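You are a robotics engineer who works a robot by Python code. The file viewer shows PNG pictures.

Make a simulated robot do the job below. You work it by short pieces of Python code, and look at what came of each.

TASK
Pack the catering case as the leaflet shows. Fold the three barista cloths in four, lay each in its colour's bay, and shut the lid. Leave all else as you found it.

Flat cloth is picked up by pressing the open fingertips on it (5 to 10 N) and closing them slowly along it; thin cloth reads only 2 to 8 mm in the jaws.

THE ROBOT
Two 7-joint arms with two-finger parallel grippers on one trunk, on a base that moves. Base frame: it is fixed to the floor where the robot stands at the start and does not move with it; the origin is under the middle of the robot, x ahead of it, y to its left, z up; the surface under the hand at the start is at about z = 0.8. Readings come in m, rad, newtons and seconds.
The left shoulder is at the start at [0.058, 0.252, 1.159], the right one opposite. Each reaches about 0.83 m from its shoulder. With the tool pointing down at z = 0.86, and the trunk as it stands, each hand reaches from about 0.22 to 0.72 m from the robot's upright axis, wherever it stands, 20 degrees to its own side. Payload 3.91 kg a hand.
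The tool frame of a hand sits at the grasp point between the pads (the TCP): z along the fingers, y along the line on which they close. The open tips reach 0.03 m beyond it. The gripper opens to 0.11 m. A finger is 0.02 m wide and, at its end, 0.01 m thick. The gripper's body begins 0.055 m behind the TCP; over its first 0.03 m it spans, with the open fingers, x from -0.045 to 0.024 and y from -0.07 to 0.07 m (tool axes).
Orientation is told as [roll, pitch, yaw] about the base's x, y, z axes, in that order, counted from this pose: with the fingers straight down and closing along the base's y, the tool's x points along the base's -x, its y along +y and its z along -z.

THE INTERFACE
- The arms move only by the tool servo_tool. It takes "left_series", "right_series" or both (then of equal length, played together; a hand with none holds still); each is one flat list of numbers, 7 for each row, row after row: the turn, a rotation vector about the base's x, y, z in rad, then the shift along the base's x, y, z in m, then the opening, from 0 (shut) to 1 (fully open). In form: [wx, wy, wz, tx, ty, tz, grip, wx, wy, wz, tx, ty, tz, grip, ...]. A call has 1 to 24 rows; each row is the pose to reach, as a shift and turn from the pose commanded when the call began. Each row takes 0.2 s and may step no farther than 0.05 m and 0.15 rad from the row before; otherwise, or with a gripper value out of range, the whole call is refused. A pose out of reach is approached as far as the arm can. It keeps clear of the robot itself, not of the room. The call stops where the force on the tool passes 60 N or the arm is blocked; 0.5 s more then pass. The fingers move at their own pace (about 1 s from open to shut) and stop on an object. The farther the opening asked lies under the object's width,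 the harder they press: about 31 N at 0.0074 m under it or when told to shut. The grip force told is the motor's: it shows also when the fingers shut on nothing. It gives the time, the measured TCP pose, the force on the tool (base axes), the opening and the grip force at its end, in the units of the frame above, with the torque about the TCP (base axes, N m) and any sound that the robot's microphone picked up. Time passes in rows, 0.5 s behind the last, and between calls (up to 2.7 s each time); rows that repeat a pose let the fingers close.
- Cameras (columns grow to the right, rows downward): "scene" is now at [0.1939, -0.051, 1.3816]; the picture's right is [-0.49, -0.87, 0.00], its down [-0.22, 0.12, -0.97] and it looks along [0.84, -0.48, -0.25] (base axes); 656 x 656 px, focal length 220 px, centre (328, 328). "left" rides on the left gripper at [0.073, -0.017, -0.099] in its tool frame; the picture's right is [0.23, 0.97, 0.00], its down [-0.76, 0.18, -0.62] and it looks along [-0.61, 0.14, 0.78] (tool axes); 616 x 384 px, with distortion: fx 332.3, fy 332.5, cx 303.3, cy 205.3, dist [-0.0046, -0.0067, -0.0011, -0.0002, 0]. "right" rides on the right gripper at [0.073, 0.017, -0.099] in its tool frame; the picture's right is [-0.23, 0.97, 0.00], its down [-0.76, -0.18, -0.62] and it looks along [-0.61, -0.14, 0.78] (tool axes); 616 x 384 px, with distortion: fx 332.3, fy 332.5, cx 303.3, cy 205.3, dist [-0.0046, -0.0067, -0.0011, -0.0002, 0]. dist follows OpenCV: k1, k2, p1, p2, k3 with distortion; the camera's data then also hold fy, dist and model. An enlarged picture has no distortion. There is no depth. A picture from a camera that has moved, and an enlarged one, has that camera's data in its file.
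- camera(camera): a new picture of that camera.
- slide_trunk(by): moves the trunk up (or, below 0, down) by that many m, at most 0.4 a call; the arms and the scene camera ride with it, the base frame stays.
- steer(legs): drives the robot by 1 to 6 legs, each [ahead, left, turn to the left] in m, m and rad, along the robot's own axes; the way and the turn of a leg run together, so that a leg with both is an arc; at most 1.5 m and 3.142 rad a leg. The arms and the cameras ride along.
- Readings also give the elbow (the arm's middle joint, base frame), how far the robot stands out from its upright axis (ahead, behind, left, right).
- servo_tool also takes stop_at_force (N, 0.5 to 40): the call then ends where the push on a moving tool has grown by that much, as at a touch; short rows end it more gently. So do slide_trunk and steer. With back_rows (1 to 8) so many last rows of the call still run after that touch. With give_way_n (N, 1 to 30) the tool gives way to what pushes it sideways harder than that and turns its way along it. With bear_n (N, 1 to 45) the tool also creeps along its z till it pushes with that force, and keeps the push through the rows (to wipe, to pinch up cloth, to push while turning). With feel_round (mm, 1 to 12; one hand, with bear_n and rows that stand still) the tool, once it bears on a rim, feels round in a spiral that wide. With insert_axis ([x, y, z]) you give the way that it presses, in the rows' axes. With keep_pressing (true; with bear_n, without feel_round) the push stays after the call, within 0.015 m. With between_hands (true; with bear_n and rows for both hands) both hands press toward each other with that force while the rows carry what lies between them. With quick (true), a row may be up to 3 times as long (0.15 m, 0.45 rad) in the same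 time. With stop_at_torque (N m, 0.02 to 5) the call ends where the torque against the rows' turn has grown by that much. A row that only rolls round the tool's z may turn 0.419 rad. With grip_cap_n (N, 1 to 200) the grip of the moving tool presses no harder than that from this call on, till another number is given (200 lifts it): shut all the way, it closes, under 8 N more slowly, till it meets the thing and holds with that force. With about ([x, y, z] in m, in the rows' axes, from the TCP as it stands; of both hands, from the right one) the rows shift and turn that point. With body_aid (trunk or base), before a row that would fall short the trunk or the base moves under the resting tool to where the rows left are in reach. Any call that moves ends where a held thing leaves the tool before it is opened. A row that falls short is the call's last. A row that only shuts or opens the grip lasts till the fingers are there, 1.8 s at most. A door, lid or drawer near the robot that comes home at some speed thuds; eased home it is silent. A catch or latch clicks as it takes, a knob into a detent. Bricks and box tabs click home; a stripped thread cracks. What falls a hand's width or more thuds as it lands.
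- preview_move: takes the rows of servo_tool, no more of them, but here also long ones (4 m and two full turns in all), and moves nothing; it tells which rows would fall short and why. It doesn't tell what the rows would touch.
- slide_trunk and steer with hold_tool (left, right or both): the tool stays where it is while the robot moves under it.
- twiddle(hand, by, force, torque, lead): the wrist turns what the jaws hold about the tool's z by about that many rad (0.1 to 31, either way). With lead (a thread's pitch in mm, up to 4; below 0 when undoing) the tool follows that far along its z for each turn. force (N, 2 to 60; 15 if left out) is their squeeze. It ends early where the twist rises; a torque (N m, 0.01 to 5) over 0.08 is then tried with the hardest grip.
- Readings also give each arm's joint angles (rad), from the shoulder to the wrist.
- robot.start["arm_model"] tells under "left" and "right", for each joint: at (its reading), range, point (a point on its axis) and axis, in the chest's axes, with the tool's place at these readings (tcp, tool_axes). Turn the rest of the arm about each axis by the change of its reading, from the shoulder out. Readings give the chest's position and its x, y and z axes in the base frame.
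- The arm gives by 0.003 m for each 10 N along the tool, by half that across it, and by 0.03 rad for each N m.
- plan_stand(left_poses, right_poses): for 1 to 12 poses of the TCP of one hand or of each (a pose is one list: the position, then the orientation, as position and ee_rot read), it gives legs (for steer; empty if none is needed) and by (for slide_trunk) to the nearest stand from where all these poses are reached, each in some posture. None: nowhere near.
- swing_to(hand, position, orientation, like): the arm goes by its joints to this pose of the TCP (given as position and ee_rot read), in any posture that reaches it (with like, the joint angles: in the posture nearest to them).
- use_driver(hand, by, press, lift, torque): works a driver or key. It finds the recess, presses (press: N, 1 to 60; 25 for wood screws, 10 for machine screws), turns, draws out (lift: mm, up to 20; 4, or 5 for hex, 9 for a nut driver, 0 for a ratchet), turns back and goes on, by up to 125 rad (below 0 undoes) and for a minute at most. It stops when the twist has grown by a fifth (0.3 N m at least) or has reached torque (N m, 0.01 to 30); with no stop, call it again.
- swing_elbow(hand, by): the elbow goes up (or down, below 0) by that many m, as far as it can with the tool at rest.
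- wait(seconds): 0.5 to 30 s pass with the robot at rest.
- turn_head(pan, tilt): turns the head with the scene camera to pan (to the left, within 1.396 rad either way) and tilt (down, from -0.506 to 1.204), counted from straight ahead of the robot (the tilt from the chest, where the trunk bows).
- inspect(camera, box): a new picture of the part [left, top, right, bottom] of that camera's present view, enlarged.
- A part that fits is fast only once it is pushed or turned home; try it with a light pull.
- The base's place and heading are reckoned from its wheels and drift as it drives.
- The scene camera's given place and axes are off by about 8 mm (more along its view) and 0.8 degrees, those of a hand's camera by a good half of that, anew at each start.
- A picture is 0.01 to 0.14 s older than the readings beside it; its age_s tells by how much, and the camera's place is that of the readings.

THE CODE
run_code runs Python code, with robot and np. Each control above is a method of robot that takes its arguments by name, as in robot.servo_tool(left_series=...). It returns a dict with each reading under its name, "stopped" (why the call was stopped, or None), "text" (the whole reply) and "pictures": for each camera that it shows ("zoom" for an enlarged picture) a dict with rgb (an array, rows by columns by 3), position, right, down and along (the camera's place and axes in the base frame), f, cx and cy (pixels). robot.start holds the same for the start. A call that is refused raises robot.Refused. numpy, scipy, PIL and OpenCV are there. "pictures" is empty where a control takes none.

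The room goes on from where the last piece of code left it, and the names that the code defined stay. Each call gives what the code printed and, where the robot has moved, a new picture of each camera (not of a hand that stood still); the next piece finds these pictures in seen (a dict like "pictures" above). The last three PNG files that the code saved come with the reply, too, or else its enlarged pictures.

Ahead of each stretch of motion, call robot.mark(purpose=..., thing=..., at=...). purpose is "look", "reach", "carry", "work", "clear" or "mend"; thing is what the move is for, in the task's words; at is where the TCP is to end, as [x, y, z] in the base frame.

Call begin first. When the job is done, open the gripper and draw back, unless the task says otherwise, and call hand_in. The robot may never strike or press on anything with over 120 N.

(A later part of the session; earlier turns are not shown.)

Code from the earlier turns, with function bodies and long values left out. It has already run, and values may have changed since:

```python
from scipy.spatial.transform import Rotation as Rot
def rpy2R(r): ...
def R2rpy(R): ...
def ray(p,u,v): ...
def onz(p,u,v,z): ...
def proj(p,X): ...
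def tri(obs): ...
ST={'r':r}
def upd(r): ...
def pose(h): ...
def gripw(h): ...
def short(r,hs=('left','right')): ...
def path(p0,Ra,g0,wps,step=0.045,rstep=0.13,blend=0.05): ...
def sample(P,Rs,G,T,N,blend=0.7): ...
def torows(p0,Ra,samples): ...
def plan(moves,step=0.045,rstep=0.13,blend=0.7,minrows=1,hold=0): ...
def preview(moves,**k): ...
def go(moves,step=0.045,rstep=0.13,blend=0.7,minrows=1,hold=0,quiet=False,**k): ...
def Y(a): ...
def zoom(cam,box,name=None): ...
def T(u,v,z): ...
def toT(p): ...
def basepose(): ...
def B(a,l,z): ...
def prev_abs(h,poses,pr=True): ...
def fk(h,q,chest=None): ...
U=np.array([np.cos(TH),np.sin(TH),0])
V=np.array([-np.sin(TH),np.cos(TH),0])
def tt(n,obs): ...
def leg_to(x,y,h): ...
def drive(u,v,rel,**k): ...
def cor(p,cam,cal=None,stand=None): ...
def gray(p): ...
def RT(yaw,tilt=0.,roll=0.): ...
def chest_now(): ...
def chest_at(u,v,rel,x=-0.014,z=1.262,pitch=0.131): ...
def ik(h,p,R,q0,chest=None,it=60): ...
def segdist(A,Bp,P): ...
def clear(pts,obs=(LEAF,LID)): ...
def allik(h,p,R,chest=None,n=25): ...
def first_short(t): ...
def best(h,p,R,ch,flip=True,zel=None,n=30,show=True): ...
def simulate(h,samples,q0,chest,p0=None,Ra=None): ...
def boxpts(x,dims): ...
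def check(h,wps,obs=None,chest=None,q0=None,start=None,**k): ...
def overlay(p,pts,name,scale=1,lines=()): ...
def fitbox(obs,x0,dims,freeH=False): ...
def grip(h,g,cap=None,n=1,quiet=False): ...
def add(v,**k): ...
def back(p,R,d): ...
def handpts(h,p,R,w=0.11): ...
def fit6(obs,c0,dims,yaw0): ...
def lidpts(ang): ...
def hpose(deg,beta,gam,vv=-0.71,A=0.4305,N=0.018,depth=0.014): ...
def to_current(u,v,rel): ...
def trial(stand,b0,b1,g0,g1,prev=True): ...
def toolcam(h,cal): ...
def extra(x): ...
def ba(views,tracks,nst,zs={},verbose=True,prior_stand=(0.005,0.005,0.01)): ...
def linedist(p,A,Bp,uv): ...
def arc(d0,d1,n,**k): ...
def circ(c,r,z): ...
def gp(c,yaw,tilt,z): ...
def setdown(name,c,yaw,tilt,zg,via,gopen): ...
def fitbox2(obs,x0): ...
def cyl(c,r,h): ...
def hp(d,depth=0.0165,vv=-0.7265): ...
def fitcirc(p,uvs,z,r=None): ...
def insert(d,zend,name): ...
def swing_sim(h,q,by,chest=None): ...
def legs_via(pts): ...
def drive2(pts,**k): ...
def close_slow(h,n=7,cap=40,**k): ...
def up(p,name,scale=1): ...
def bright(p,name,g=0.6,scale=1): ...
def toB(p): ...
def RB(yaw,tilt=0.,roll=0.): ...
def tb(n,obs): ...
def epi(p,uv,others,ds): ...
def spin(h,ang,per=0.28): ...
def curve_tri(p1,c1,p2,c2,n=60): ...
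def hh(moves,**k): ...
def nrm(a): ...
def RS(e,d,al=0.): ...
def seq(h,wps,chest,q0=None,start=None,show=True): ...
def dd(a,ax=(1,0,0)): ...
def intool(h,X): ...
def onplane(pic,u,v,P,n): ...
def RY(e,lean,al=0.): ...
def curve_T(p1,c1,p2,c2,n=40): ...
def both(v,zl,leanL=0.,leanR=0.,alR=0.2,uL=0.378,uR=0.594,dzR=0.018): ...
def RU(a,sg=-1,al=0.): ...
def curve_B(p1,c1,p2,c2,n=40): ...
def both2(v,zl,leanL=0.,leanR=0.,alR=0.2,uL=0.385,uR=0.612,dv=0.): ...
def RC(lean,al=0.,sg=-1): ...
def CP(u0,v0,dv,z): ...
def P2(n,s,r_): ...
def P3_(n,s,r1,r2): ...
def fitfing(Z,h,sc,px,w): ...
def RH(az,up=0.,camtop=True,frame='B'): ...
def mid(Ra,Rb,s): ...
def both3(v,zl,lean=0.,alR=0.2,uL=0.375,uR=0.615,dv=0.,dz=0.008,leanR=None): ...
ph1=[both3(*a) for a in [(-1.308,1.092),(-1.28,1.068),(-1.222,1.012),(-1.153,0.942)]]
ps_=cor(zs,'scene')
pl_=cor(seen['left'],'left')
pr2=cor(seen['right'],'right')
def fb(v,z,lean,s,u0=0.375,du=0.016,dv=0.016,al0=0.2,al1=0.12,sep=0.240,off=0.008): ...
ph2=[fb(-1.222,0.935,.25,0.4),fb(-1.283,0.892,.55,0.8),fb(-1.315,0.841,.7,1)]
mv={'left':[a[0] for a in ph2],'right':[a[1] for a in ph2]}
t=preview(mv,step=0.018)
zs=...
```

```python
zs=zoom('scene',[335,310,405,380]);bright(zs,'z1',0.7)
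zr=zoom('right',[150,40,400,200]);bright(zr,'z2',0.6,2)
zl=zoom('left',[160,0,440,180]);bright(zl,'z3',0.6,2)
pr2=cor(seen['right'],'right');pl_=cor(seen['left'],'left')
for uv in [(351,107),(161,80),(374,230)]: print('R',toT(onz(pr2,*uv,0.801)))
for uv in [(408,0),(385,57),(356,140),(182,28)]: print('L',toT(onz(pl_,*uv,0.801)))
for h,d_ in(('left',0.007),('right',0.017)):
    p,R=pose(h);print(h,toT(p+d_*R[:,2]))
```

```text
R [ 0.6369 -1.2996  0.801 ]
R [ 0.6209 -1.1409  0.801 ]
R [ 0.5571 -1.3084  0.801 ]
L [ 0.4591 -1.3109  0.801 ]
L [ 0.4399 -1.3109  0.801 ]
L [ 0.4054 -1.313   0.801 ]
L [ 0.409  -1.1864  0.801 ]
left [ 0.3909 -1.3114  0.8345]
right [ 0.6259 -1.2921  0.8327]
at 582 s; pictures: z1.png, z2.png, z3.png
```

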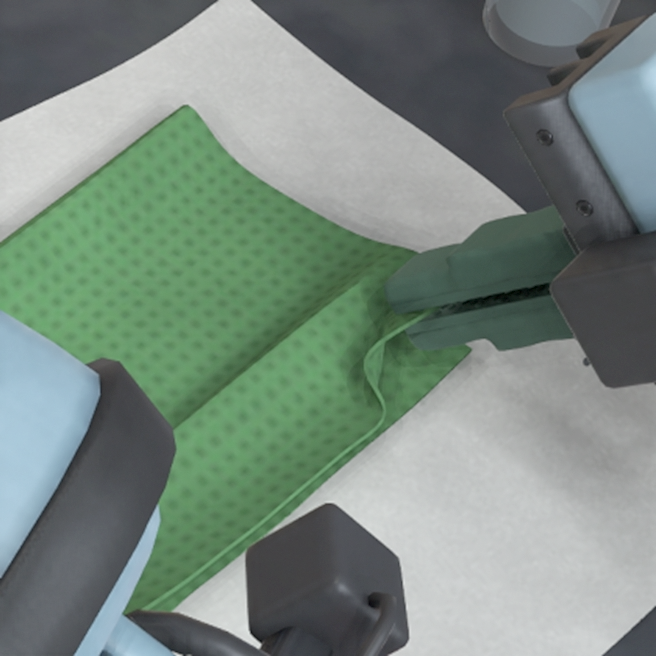

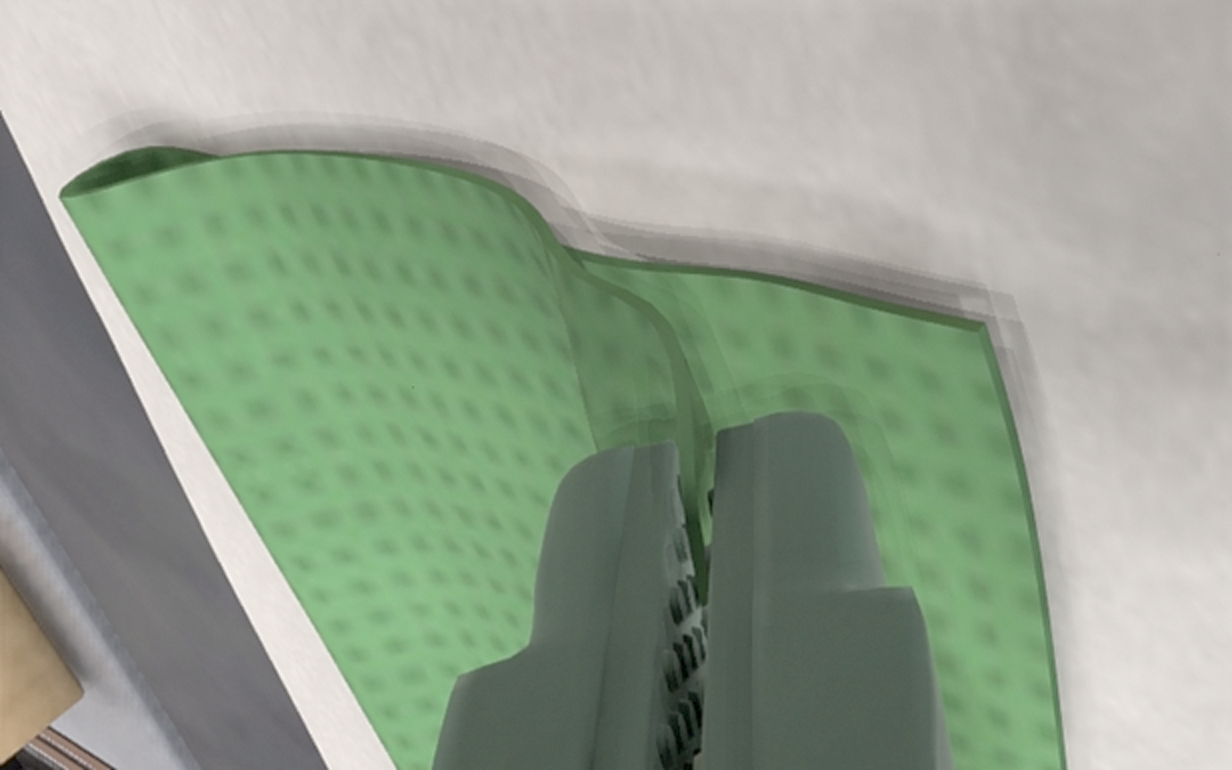

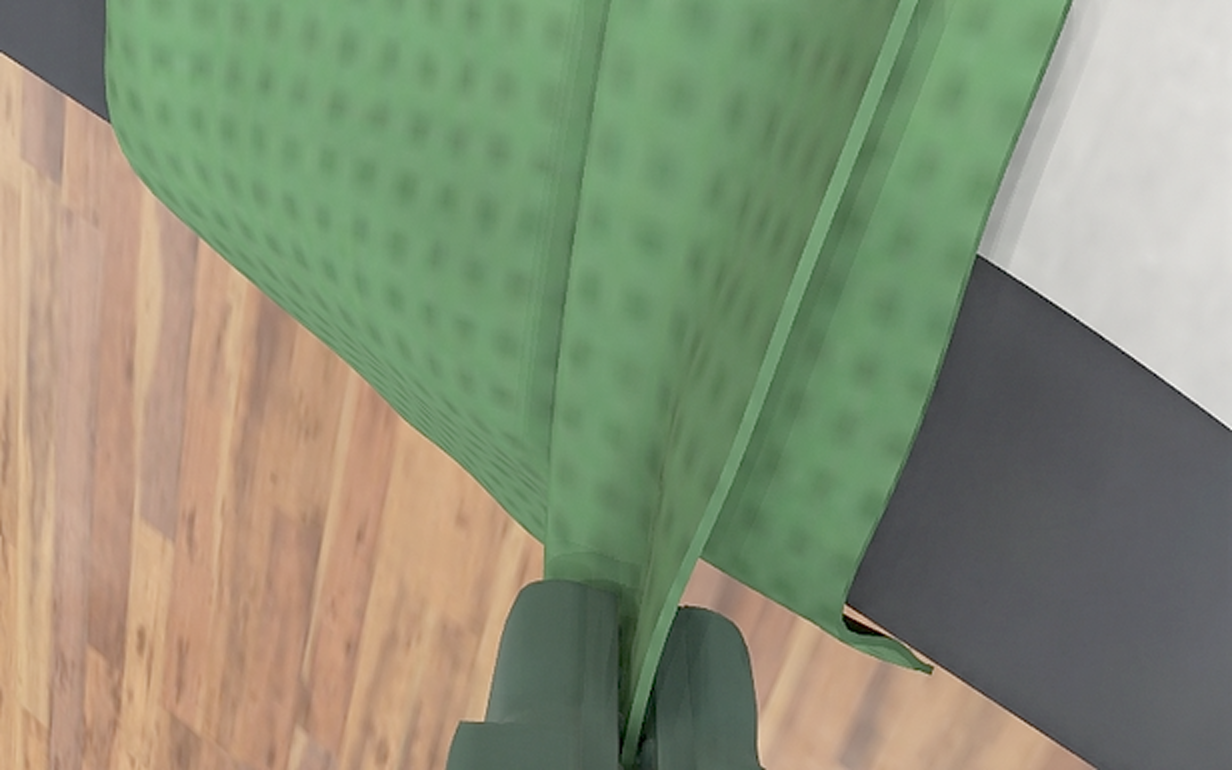

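```python
pl,Rl=pose('left');pr_,Rr=pose('right')
robot.mark(purpose='clear',thing='green barista cloth',at=list(map(float,back(pl,Rl,0.05))))
r=go({'left':[(pl,Rl,0.11)],'right':[(pr_,Rr,0.11)]},minrows=2,quiet=True)
r=go({'left':[(back(pl,Rl,0.055),Rl,0.14)],'right':[(back(pr_,Rr,0.055),Rr,0.14)]},step=0.014)
zs=zoom('scene',[290,290,420,420]);bright(zs,'z1',0.7)
```

```text
left: p=[-0.154  -1.3962  0.8823] rpy=[-0.701  0.037  2.774] F=[-0.1, -0.1, -0.8] T=[0.01, 0.01, -0.01] w=0.0157 gf=0.0 q=[2.114, -0.161, -2.0, 1.976, 1.25, -1.796, -1.827] el=[-0.2155, -1.2322, 1.1605]
right: p=[ 0.0796 -1.4807  0.8894] rpy=[-0.703 -0.089  2.884] F=[-0.5, -0.2, -0.1] T=[-0.02, 0.02, 0.05] w=0.0161 gf=0.1 q=[1.518, 0.997, -1.292, 1.962, 1.255, -0.826, -1.415] el=[-0.0109, -1.9018, 1.0521]
t=584.7 base=[-0.4717, -1.567, 0.502] chest=[-0.4331, -1.5449, 1.1538] trunk=[-0.41, 0.104] stopped=None
  left joints allow a turn about the tool's z of: [1.222, -4.887]
  right joints allow a turn about the tool's z of: [5.411, -1.571]
at 585 s; pictures: scene, right, left, z1.png
```

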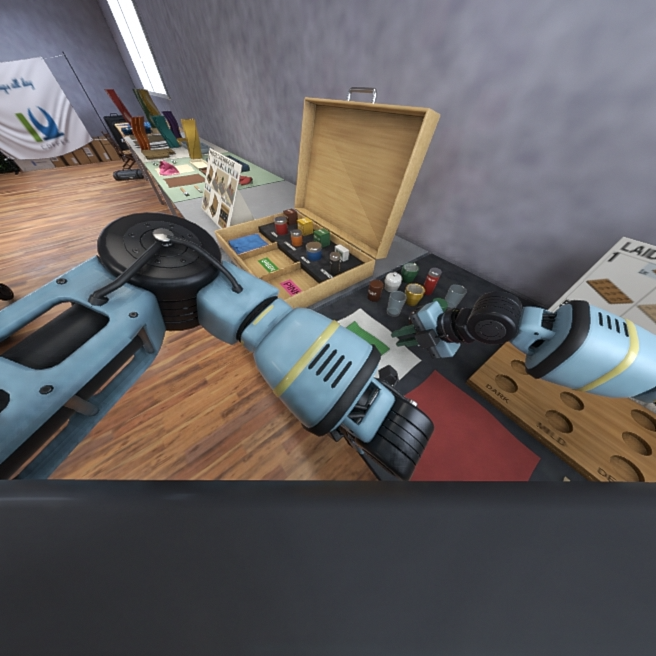

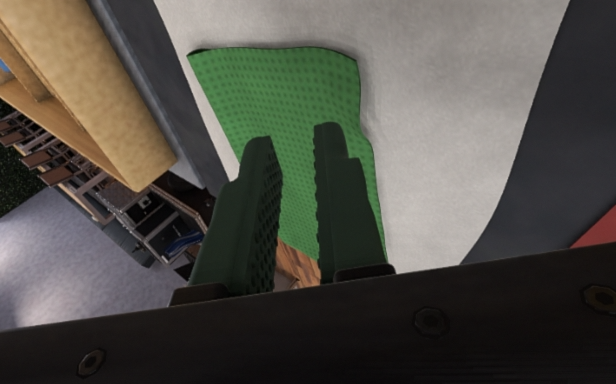

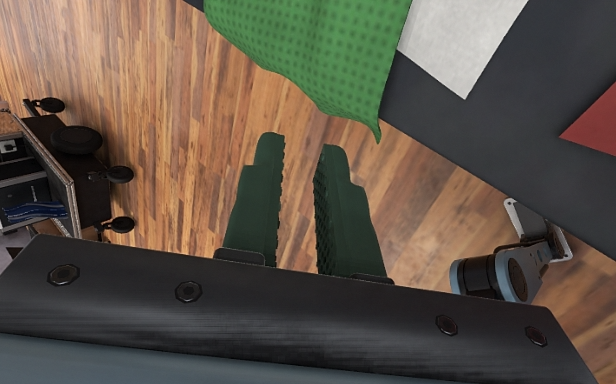

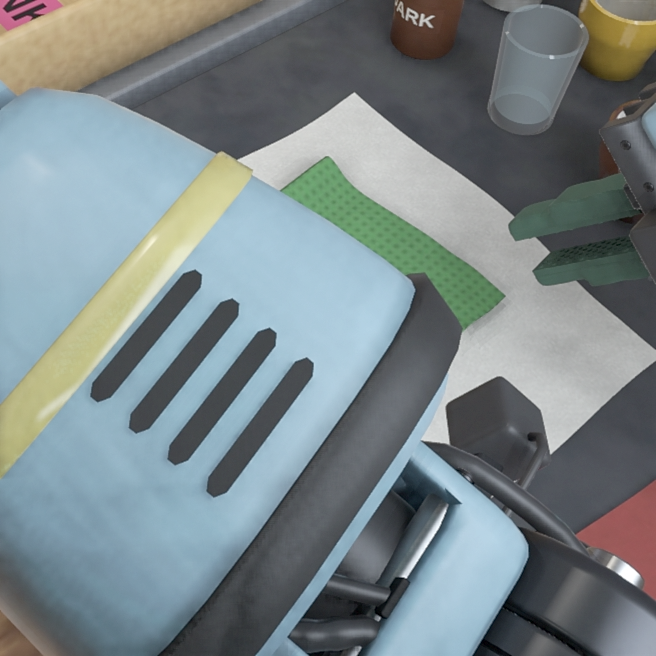

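```python
robot.mark(purpose='clear',thing='green barista cloth',at=list(map(float,pose('left')[0]+[0,0,0.1])))
r=upd(robot.slide_trunk(by=0.10));short(r)
WL=[(T(0.36,-1.29,0.96),RU(0.3),0.4),(T(0.32,-1.25,0.88),RU(0.95),0.7),(T(0.312,-1.243,0.782),RU(1.57),0.8)]
WR=[(T(0.63,-1.43,1.04),mid(pose('right')[1],RB(1.2),0.35),0.14),(B(0.38,-0.28,1.05),RB(1.2),0.14)]
seq('left',WL,chest_now());seq('right',WR,chest_now());hh({'left':WL,'right':WR});preview({'left':WL,'right':WR})
zs=zoom('scene',[280,280,420,420]);bright(zs,'z1',0.7)
```

```text
left: p=[-0.1527 -1.3966  0.9799] rpy=[-0.701  0.036  2.778] F=[0.6, -0.3, 1.0] T=[-0.05, 0.03, 0.03] w=0.0157 gf=0.0 q=[1.773, -0.112, -2.023, 1.829, 1.169, -1.733, -1.995] el=[-0.2666, -1.2402, 1.2663]
right: p=[ 0.0806 -1.4807  0.984 ] rpy=[-0.699 -0.101  2.887] F=[0.4, -0.7, 0.1] T=[-0.04, 0.01, -0.01] w=0.0161 gf=0.0 q=[1.058, 0.824, -1.04, 1.712, 1.292, -0.953, -1.637] el=[-0.0612, -1.883, 1.1158]
t=586.9 base=[-0.4717, -1.5671, 0.502] chest=[-0.4815, -1.5717, 1.2602] trunk=[-0.51, 0.004] stopped=None
   l [ 0.36 -1.29  0.96] err 0.000 mg 0.28 [ 1.44  0.56 -1.63  2.02  1.1  -1.24 -0.95] el [ 0.03 -1.14  1.18] wr [ 0.3  -1.29  1.14]
   l [ 0.32 -1.25  0.88] err 0.000 mg 0.41 [ 0.92  0.91 -1.52  2.02  0.23 -0.43 -0.8 ] el [-0.12 -1.18  1.1 ] wr [ 0.17 -1.25  0.99]
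   l [ 0.312 -1.243  0.782] err 0.000 mg 0.54 [ 0.18  0.47 -0.68  1.31 -0.26  0.62 -0.97] el [-0.11 -1.35  0.95] wr [ 0.12 -1.24  0.78]
   r [ 0.63 -1.43  1.04] err 0.000 mg 0.45 [ 1.12  1.02 -1.    2.06  1.23 -1.28 -1.  ] el [ 0.68 -1.82  1.16] wr [ 0.63 -1.52  1.21]
   r [ 0.618 -1.508  1.05 ] err 0.000 mg 0.20 [ 1.22  0.99 -1.03  2.09  1.4  -1.8  -0.2 ] el [ 0.69 -1.8   1.17] wr [ 0.62 -1.51  1.24]
hand-hand gap, pinch distance [(0.077, 0.247), (0.087, 0.25), (0.102, 0.254), (0.12, 0.259), (0.125, 0.265), (0.132, 0.271), (0.142, 0.278), (0.154, 0.285), (0.167, 0.292), (0.181, 0.298), (0.195, 0.303), (0.205, 0.308), (0.213, 0.314), (0.225, 0.322), (0.248, 0.336), (0.274, 0.352), (0.3, 0.368), (0.325, 0.385), (0.34, 0.401), (0.353, 0.415), (0.366, 0.427), (0.379, 0.44), (0.394, 0.454), (0.41, 0.468)]
24 rows: every row is in reach
at 587 s; pictures: scene, right, left, z1.png
```

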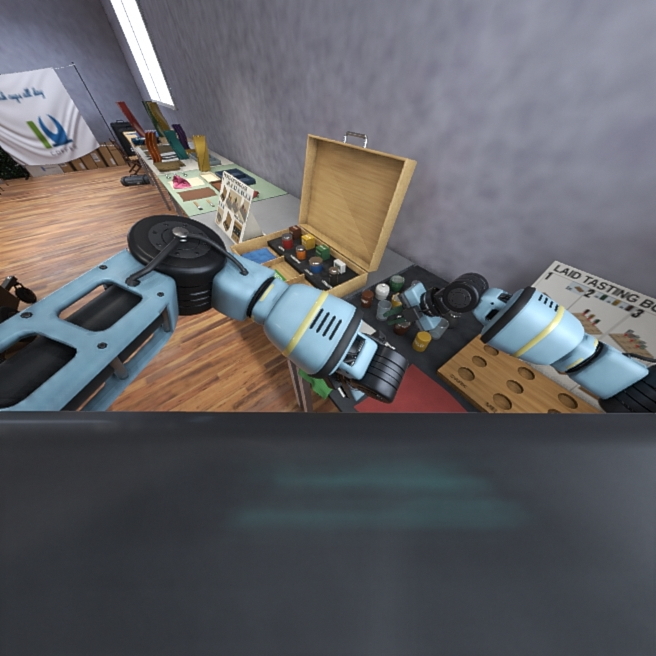

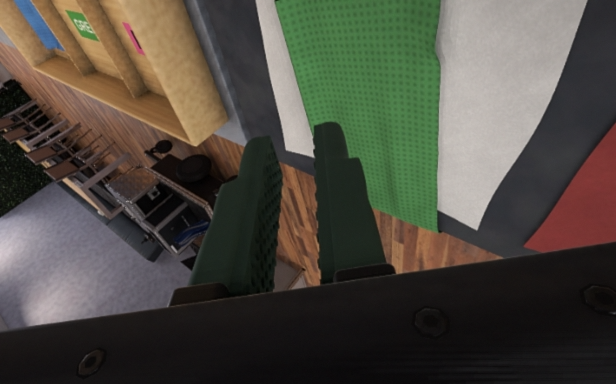

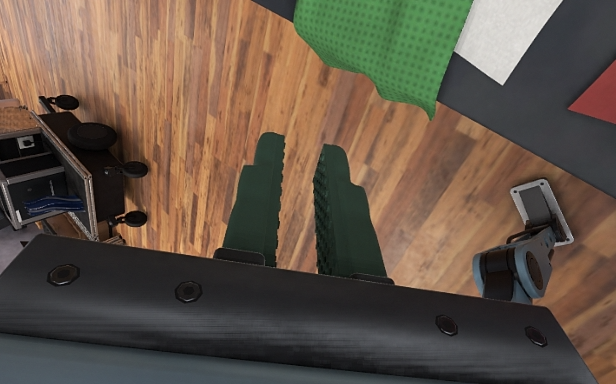

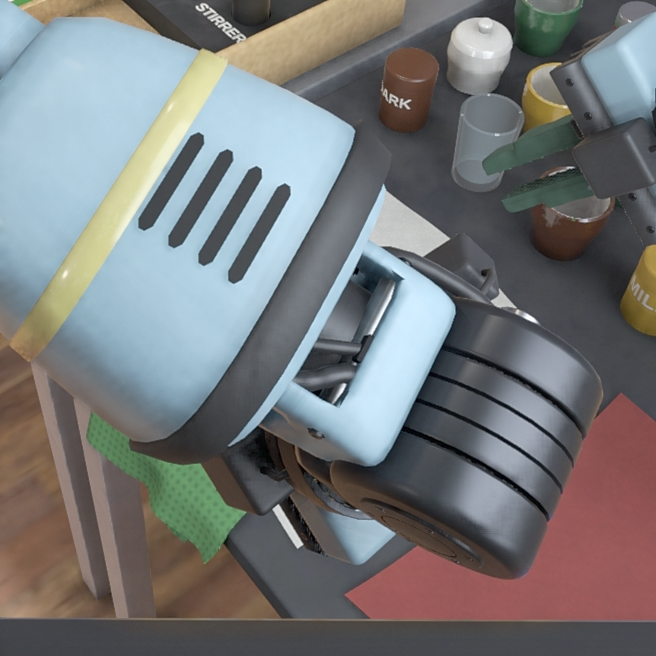

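```python
vg=-1.25
WL=[(T(0.36,-1.29,0.96),RU(0.3),0.4),(T(0.32,-1.255,0.88),RU(0.95),0.7),(T(0.312,vg,0.782),RU(1.57),0.8)]
robot.mark(purpose='reach',thing='green barista cloth',at=list(map(float,WL[-1][0])))
r=go({'left':WL,'right':WR})
zs=zoom('scene',[280,300,400,420]);bright(zs,'z1',0.7)
bright(seen['left'] if False else robot.camera(camera='left')['pictures']['left'],'l',0.6,2)
```

```text
left: p=[-0.1891 -1.2748  0.783 ] rpy=[ 1.573  0.003 -1.953] F=[-0.3, -0.1, 0.2] T=[0.01, -0.01, 0.0] w=0.0877 gf=0.0 q=[0.141, 0.449, -0.635, 1.339, -0.326, 0.606, -0.937] el=[-0.6246, -1.2173, 0.9498]
right: p=[-0.0044 -1.6288  1.0518] rpy=[-0.004  0.005  1.711] F=[0.1, 0.7, -0.2] T=[-0.02, 0.0, 0.01] w=0.0161 gf=0.0 q=[1.215, 0.984, -1.009, 2.089, 1.393, -1.82, -0.206] el=[-0.0555, -1.9267, 1.1716]
t=592.5 base=[-0.4718, -1.5671, 0.502] chest=[-0.482, -1.5718, 1.2602] trunk=[-0.51, 0.004] stopped=None
  left joints allow a turn about the tool's z of: [2.443, -4.712]
  right joints allow a turn about the tool's z of: [3.142, -2.793]
at 593 s; pictures: scene, right, left, z1.png, l.png
```

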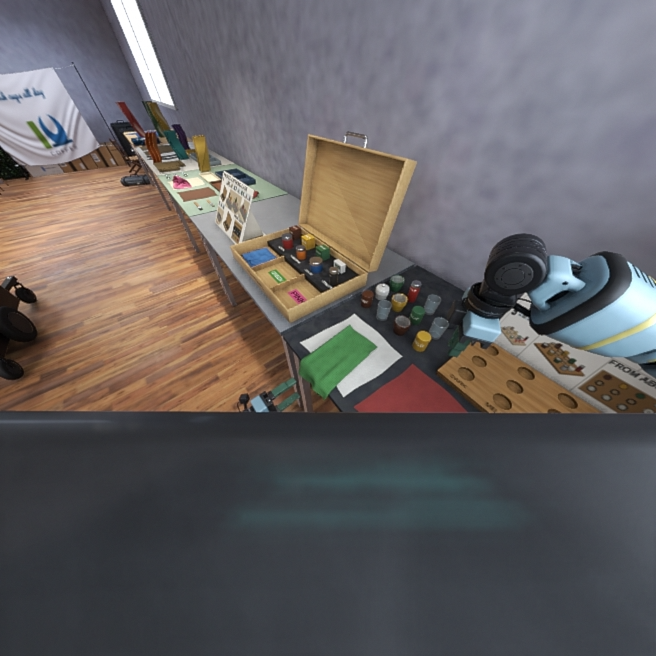

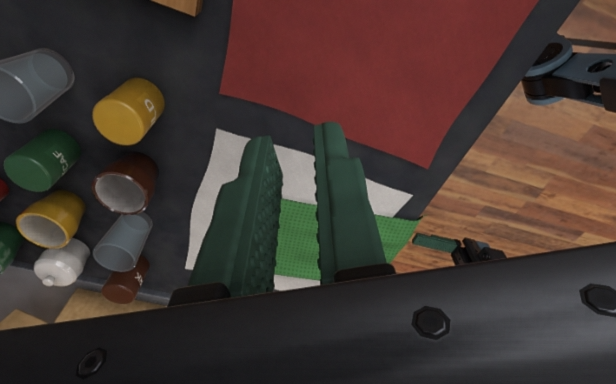

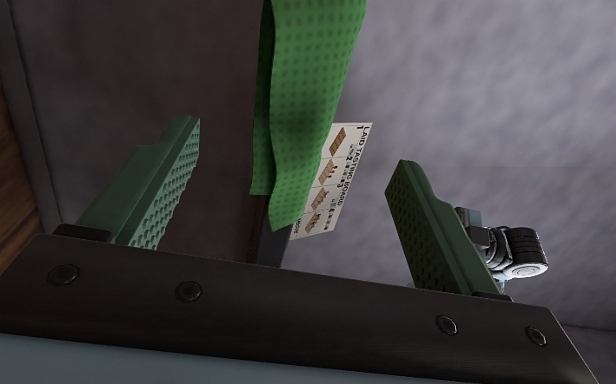

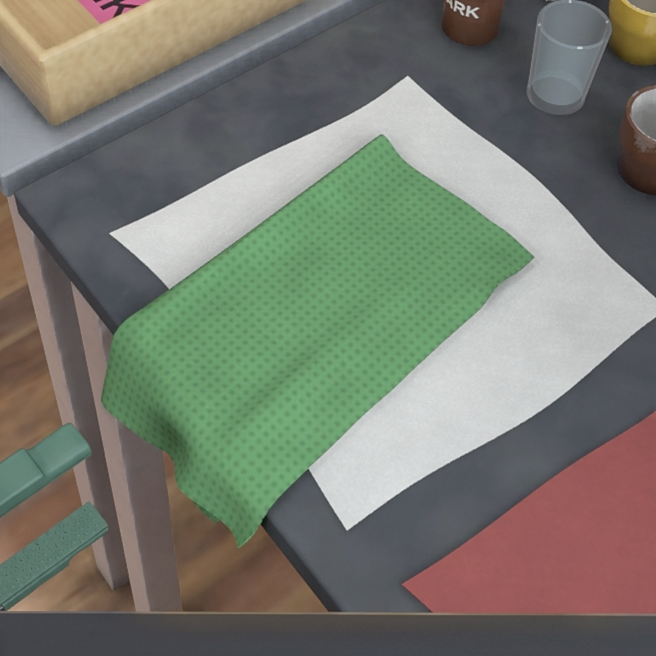

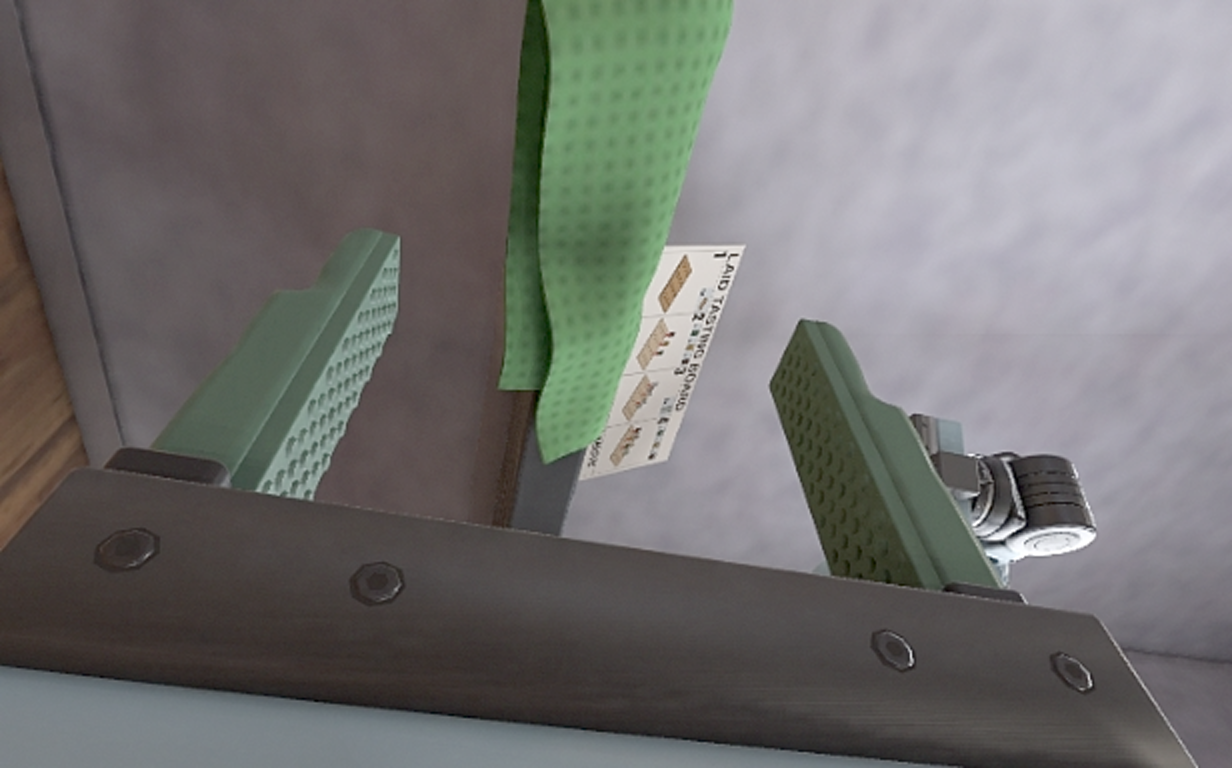

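```python
pl_=cor(robot.camera(camera='left')['pictures']['left'],'left');ps_=cor(zs,'scene')
for uv in [(526,5),(512,150),(505,290),(499,388)]:
    print('lower',toT(onplane(pl_,uv[0]/2,uv[1]/2,T(0.393,-1.25,0.8),U)))
c2=np.array([(545,0),(548,80),(540,180),(540,260),(551,350),(537,410),(545,462)])/2
E=curve_T(ps_,[(103,403),(135,432),(172,458),(185,492),(225,525),(243,548)],pl_,c2)
for uv in [(20,195),(115,335),(265,520),(335,610)]: print('table edge',toT(onz(ps_,*uv,0.8)))
for uv in [(383,134),(533,257),(310,468),(168,290)]: print('strip',toT(onz(ps_,*uv,0.805)))
for uv in [(560,533),(580,470)]: print('edge top',toT(onplane(pl_,uv[0]/2,uv[1]/2,T(0.398,-1.25,0.8),U)))
for uv in [(512,526),(530,400)]: print('edge bot',toT(onplane(pl_,uv[0]/2,uv[1]/2,T(0.398,-1.25,0.8),U)))
```

```text
lower [ 0.393  -1.2025  0.756 ]
lower [ 0.393  -1.236   0.7575]
lower [ 0.393  -1.2772  0.7612]
lower [ 0.393  -1.3141  0.7641]
[103 403] [273.  20.] [ 0.3781 -1.206   0.7624] 0.0
[135 432] [270.  87.] [ 0.3813 -1.2366  0.766 ] 0.3
[172 458] [271. 137.] [ 0.3875 -1.2665  0.7709] 0.5
[185 492] [274. 183.] [ 0.3789 -1.2917  0.7776] 0.3
[225 525] [270. 216.] [ 0.3841 -1.3226  0.7802] 0.4
[243 548] [272. 231.] [ 0.3844 -1.3387  0.7833] 9.0
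table edge [ 0.4136 -1.0599  0.8   ]
table edge [ 0.4009 -1.1915  0.8   ]
table edge [ 0.3977 -1.3414  0.8   ]
table edge [ 0.3952 -1.4024  0.8   ]
strip [ 0.6385 -1.1747  0.805 ]
strip [ 0.6413 -1.3132  0.805 ]
strip [ 0.4351 -1.3352  0.805 ]
strip [ 0.444  -1.1878  0.805 ]
edge top [ 0.398  -1.3863  0.7982]
edge top [ 0.398  -1.3495  0.799 ]
edge bot [ 0.398  -1.3865  0.7782]
edge bot [ 0.398  -1.3206  0.7752]
at 593 s; pictures: none, as the robot has not moved
```

```python
vg=-1.256;R=RU(1.57)
robot.mark(purpose='reach',thing='green barista cloth',at=list(map(float,T(0.354,vg,0.809))))
r=go({'left':[(T(0.36,vg,0.783),R,0.8),(T(0.399,vg,0.784),R,0.8)]},step=0.02,quiet=True);print(r['stopped'],r['left_wrist_force'])
r=go({'left':[(T(0.398,vg,0.800),R,0.8),(T(0.380,vg,0.803),R,0.78),(T(0.364,vg,0.806),R,0.71),(T(0.358,vg,0.809),R,0.51),(T(0.355,vg,0.809),R,0.26)]},step=0.005)
zl=zoom('left',[180,20,440,240]);bright(zl,'z2',0.5,2)
zs=zoom('scene',[280,345,350,415]);bright(zs,'z1',0.7)
```

```text
None [-0.7, 0.0, 0.8]
left: p=[-0.1519 -1.2977  0.8077] rpy=[ 1.566  0.001 -1.96 ] F=[0.3, -0.4, 0.0] T=[-0.02, 0.02, 0.0] w=0.0286 gf=0.1 q=[0.206, 0.417, -0.686, 1.396, -0.36, 0.485, -0.885] el=[-0.6056, -1.2184, 0.9499]
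t=597.0 base=[-0.4717, -1.5671, 0.502] chest=[-0.4828, -1.5724, 1.2583] trunk=[-0.51, 0.004] stopped=None
  left joints allow a turn about the tool's z of: [2.618, -4.887]
at 597 s; pictures: scene, left, z2.png, z1.png
```

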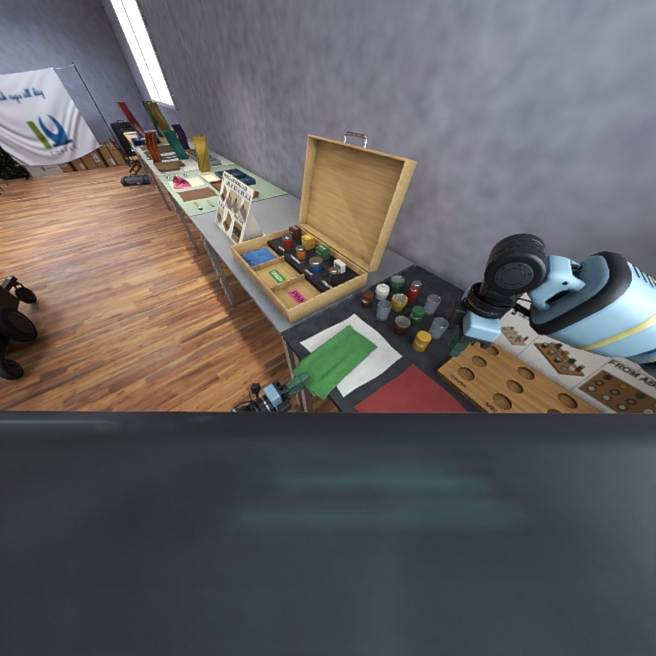

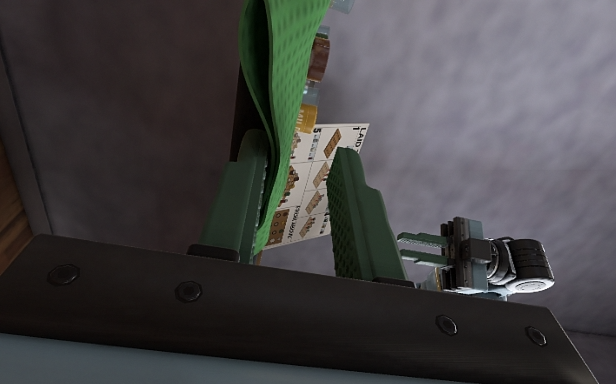

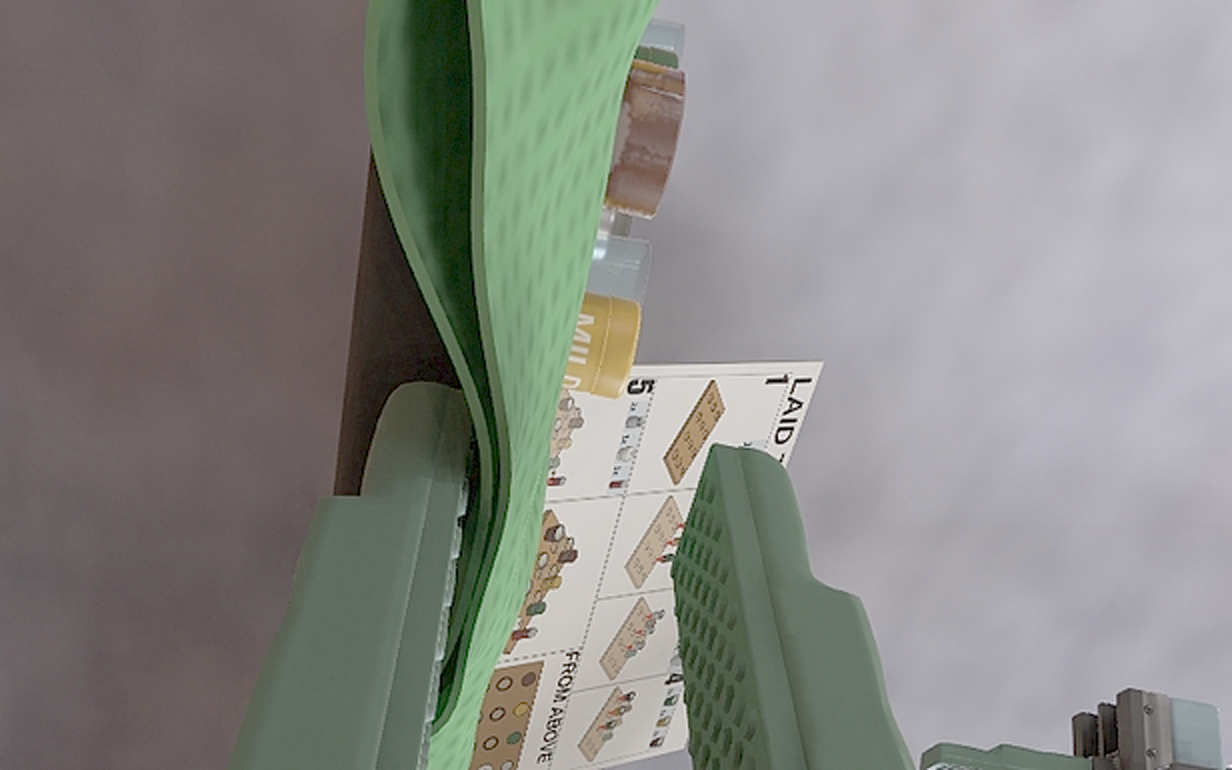

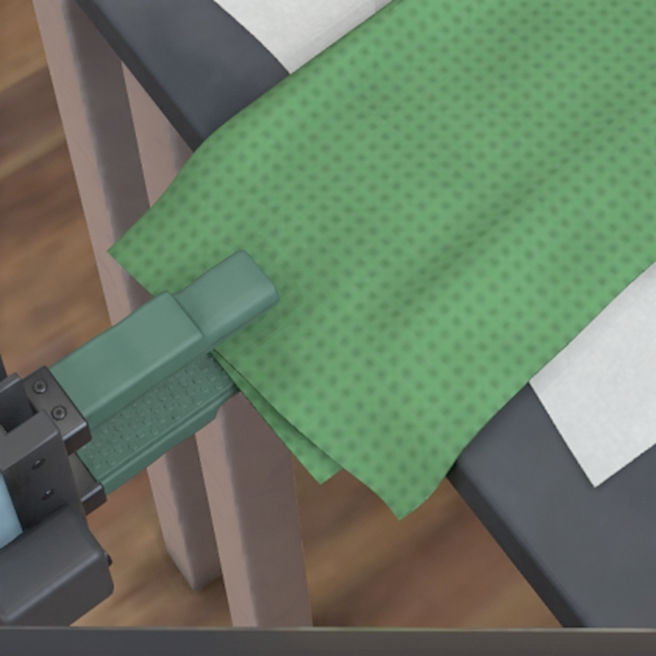

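```python
ps_=cor(zs,'scene');pl2=cor(zl,'left')
p,R=pose('left');w=ST['r']['left_grip_width']/2
print(np.round(R.T@[0,0,1],2))
for a in ([0.01,w+0.01,0.03],[-0.01,w+0.01,0.03],[0.01,-w,0.03],[-0.01,-w,0.03],[-0.01,-w,0.012],[-0.01,-w,0.0],[-0.01,-w,-0.03]):
    X=p+R@np.array(a);print(np.round(a,3),np.round(proj(ps_,X)),np.round(proj(pl2,X)*2))
c2=np.array([(372,130),(400,230),(440,330),(475,400),(490,470),(478,560),(450,660)])/2
E=curve_T(ps_,[(212,352),(237,387),(270,425)],pl2,c2)
for X in E: print(np.round(intool('left',X),4))
```

```text
[ 0.  1. -0.]
[0.01  0.024 0.03 ] [243. 240.] [761. 447.]
[-0.01   0.024  0.03 ] [279. 282.] [714. 574.]
[ 0.01  -0.014  0.03 ] [251. 298.] [458. 383.]
[-0.01  -0.014  0.03 ] [285. 340.] [434. 519.]
[-0.01  -0.014  0.012] [241. 370.] [418. 600.]
[-0.01  -0.014  0.   ] [212. 391.] [406. 664.]
[-0.01  -0.014 -0.03 ] [135. 445.] [366. 872.]
[212 352] [237. 287.] [ 0.3609 -1.2587  0.799 ] 0.0
[237 387] [225. 330.] [ 0.3611 -1.2729  0.7979] 8.5
[270 425] [225. 330.] [ 0.3663 -1.2842  0.7956] 60.3
[-0.0011 -0.0086  0.0069]
[-0.0152 -0.0097  0.007 ]
[-0.0266 -0.012   0.0122]
at 597 s; pictures: none, as the robot has not moved
```

```python
R=RU(1.57)
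robot.mark(purpose='reach',thing='green barista cloth',at=list(map(float,T(0.352,vg,0.807))))
r=go({'left':[(T(0.352,vg,0.807),R,0.12)]},step=0.002,quiet=True)
r=grip('left',0,cap=40)
WL=[(T(0.365,vg,0.85),RU(1.35),0),(T(0.405,vg,0.92),RU(0.9),0),(T(0.47,vg,1.06),RU(0.3),0),(T(0.43,vg+0.03,1.14),RT(-1.9),0),(B(0.44,0.16,1.18),RB(-np.pi-0.1),0)]
seq('left',WL,chest_now());preview({'left':WL},step=0.03,rstep=0.11)
zl=zoom('left',[180,20,440,240]);bright(zl,'z2',0.5,2)
```

```text
left: p=[-0.1534 -1.2936  0.8095] rpy=[ 1.566  0.001 -1.96 ] F=[-0.5, 0.2, 0.1] T=[0.0, -0.01, -0.06] w=0.0028 gf=30.7 q=[0.206, 0.422, -0.682, 1.393, -0.358, 0.492, -0.883] el=[-0.6049, -1.2178, 0.9483]
t=598.5 base=[-0.4718, -1.5671, 0.502] chest=[-0.4828, -1.5723, 1.2583] trunk=[-0.51, 0.004] stopped=None
  left joints allow a turn about the tool's z of: [2.618, -4.887]
   l [ 0.365 -1.256  0.85 ] err 0.000 mg 0.82 [ 0.41  0.64 -0.99  1.7  -0.36  0.03 -0.63] el [-0.11 -1.28  0.99] wr [ 0.18 -1.26  0.89]
   l [ 0.405 -1.256  0.92 ] err 0.000 mg 0.59 [ 1.3   0.68 -1.76  1.93  0.38 -0.56 -0.63] el [-0.02 -1.15  1.14] wr [ 0.26 -1.26  1.04]
   l [ 0.47  -1.256  1.06 ] err 0.000 mg 0.58 [ 1.88  0.28 -1.84  1.59  1.61 -1.08 -1.14] el [ 0.12 -1.17  1.3 ] wr [ 0.41 -1.26  1.24]
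   l [ 0.43  -1.226  1.14 ] err 0.000 mg 0.52 [ 2.01  0.26 -1.78  1.43  1.88 -1.49 -1.66] el [ 0.12 -1.18  1.35] wr [ 0.43 -1.23  1.33]
   l [ 0.312 -1.186  1.18 ] err 0.000 mg 0.42 [ 2.09  0.63 -1.73  1.75  1.88 -1.58 -2.13] el [ 0.01 -1.15  1.36] wr [ 0.31 -1.19  1.37]
20 rows: every row is in reach
at 599 s; pictures: scene, left, z2.png
```

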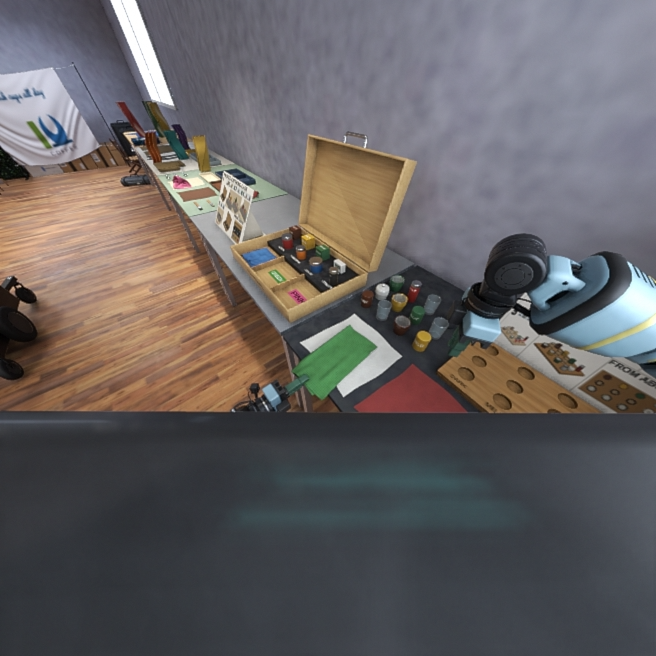

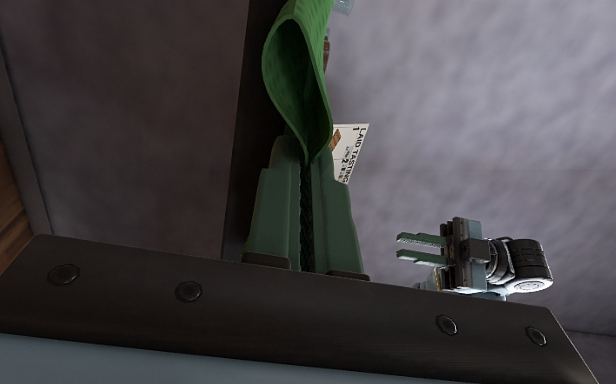

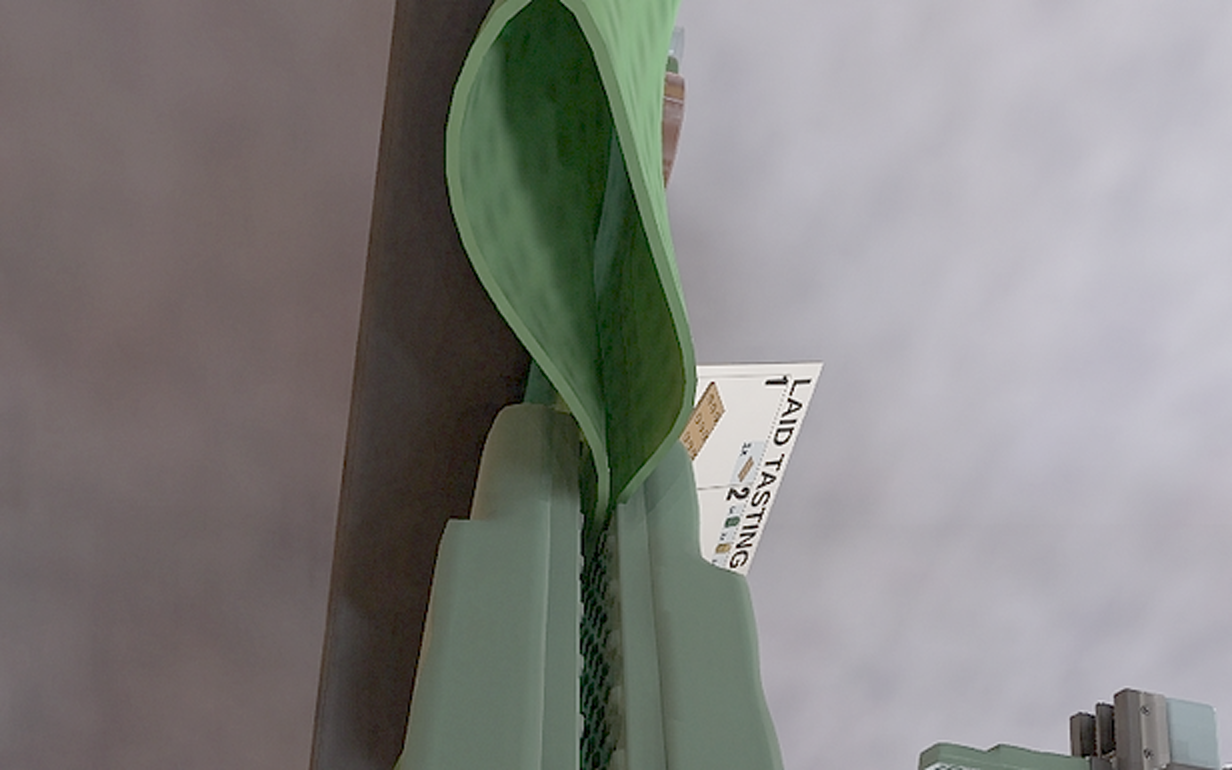

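```python
robot.mark(purpose='carry',thing='green barista cloth',at=list(map(float,WL[-1][0])))
r=go({'left':WL},step=0.03,rstep=0.11)
zs=zoom('scene',[200,200,400,400]);bright(zs,'z1',0.7)
if r['left_grip_width']>0.0024 and not r['stopped']:
    robot.mark(purpose='carry',thing='green barista cloth',at=list(map(float,T(0.552,-0.79,1.18))))
    r=drive(0.13,-0.99,0.1)
```

```text
left: p=[-0.1624 -1.219   1.1801] rpy=[ 0.007 -0.007 -2.746] F=[-0.2, -0.8, -1.4] T=[-0.01, 0.01, 0.04] w=0.0025 gf=30.7 q=[2.087, 0.625, -1.724, 1.758, 1.888, -1.578, -2.131] el=[-0.4305, -1.06, 1.3582]
t=603.2 base=[-0.4717, -1.5671, 0.502] chest=[-0.482, -1.573, 1.2589] trunk=[-0.51, 0.004] stopped=None
  left joints allow a turn about the tool's z of: [0.873, -5.411]
left: p=[ 0.2005 -0.926   1.1797] rpy=[ 0.011 -0.006  2.753] F=[-1.0, 0.1, 0.8] T=[0.04, 0.01, 0.07] w=0.0027 gf=31.0 q=[2.087, 0.623, -1.726, 1.754, 1.888, -1.578, -2.128] el=[0.1219, -0.6275, 1.3569]
right: p=[ 0.0208 -1.3283  1.052 ] rpy=[-0.006  0.004  0.919] F=[-0.5, 0.0, 0.1] T=[0.03, -0.02, -0.01] w=0.0161 gf=0.0 q=[1.215, 0.984, -1.009, 2.089, 1.393, -1.822, -0.206] el=[-0.2267, -1.4978, 1.1718]
t=609.2 base=[-0.2653, -0.9497, -0.294] chest=[-0.2773, -0.9478, 1.2585] trunk=[-0.509, 0.005] stopped=None
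leg [ 0.284  0.592 -0.793] dt 6.0 base uv [ 0.1167 -0.9791  0.    ] rel 0.09700000000000003
at 609 s; pictures: scene, right, left, z1.png
```

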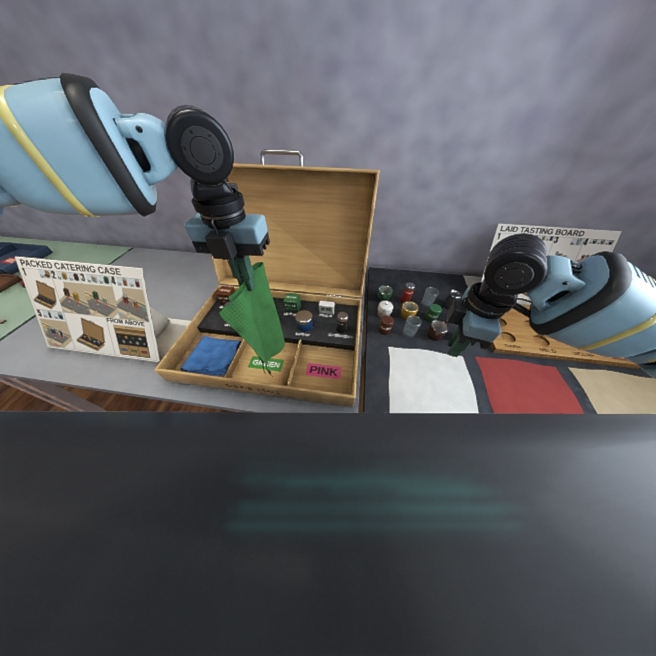

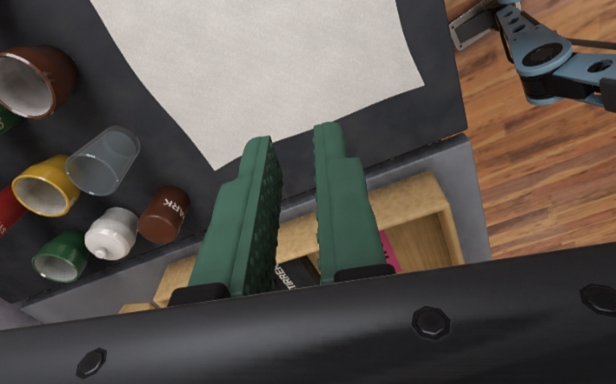

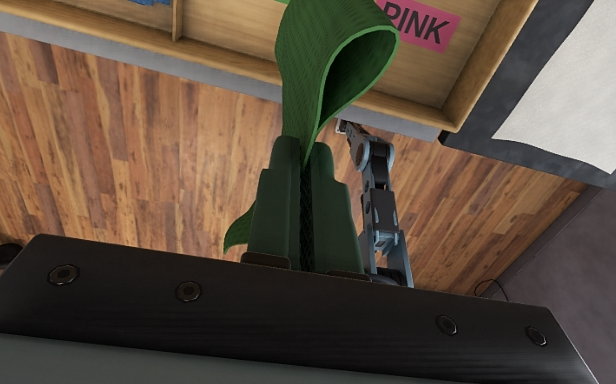

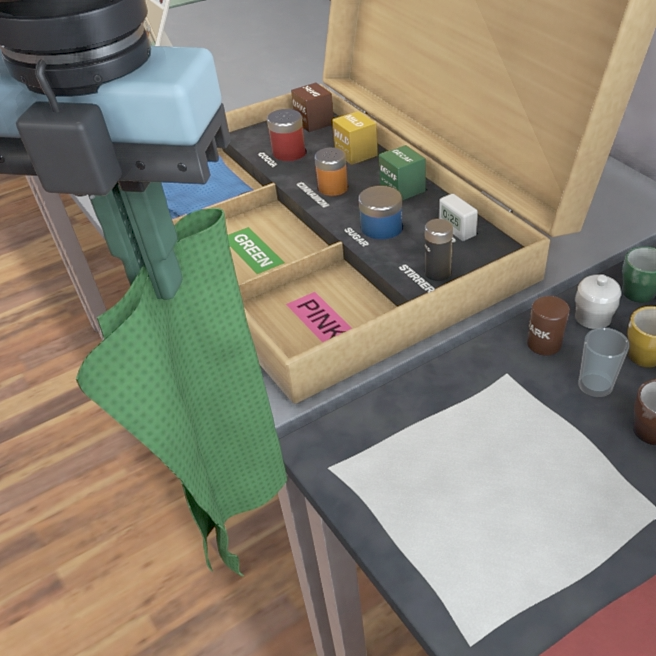

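```python
zs=zoom('scene',[190,240,340,390]);bright(zs,'z1',0.7)
zs2=zoom('scene',[150,250,370,470]);bright(zs2,'z2',0.7)
pl_=robot.camera(camera='left')['pictures']['left'];bright(pl_,'l',0.6,2)
print(toT(pose('left')[0]))
```

```text
[ 0.5383 -0.7797  1.1797]
at 611 s; pictures: z1.png, z2.png, l.png
```

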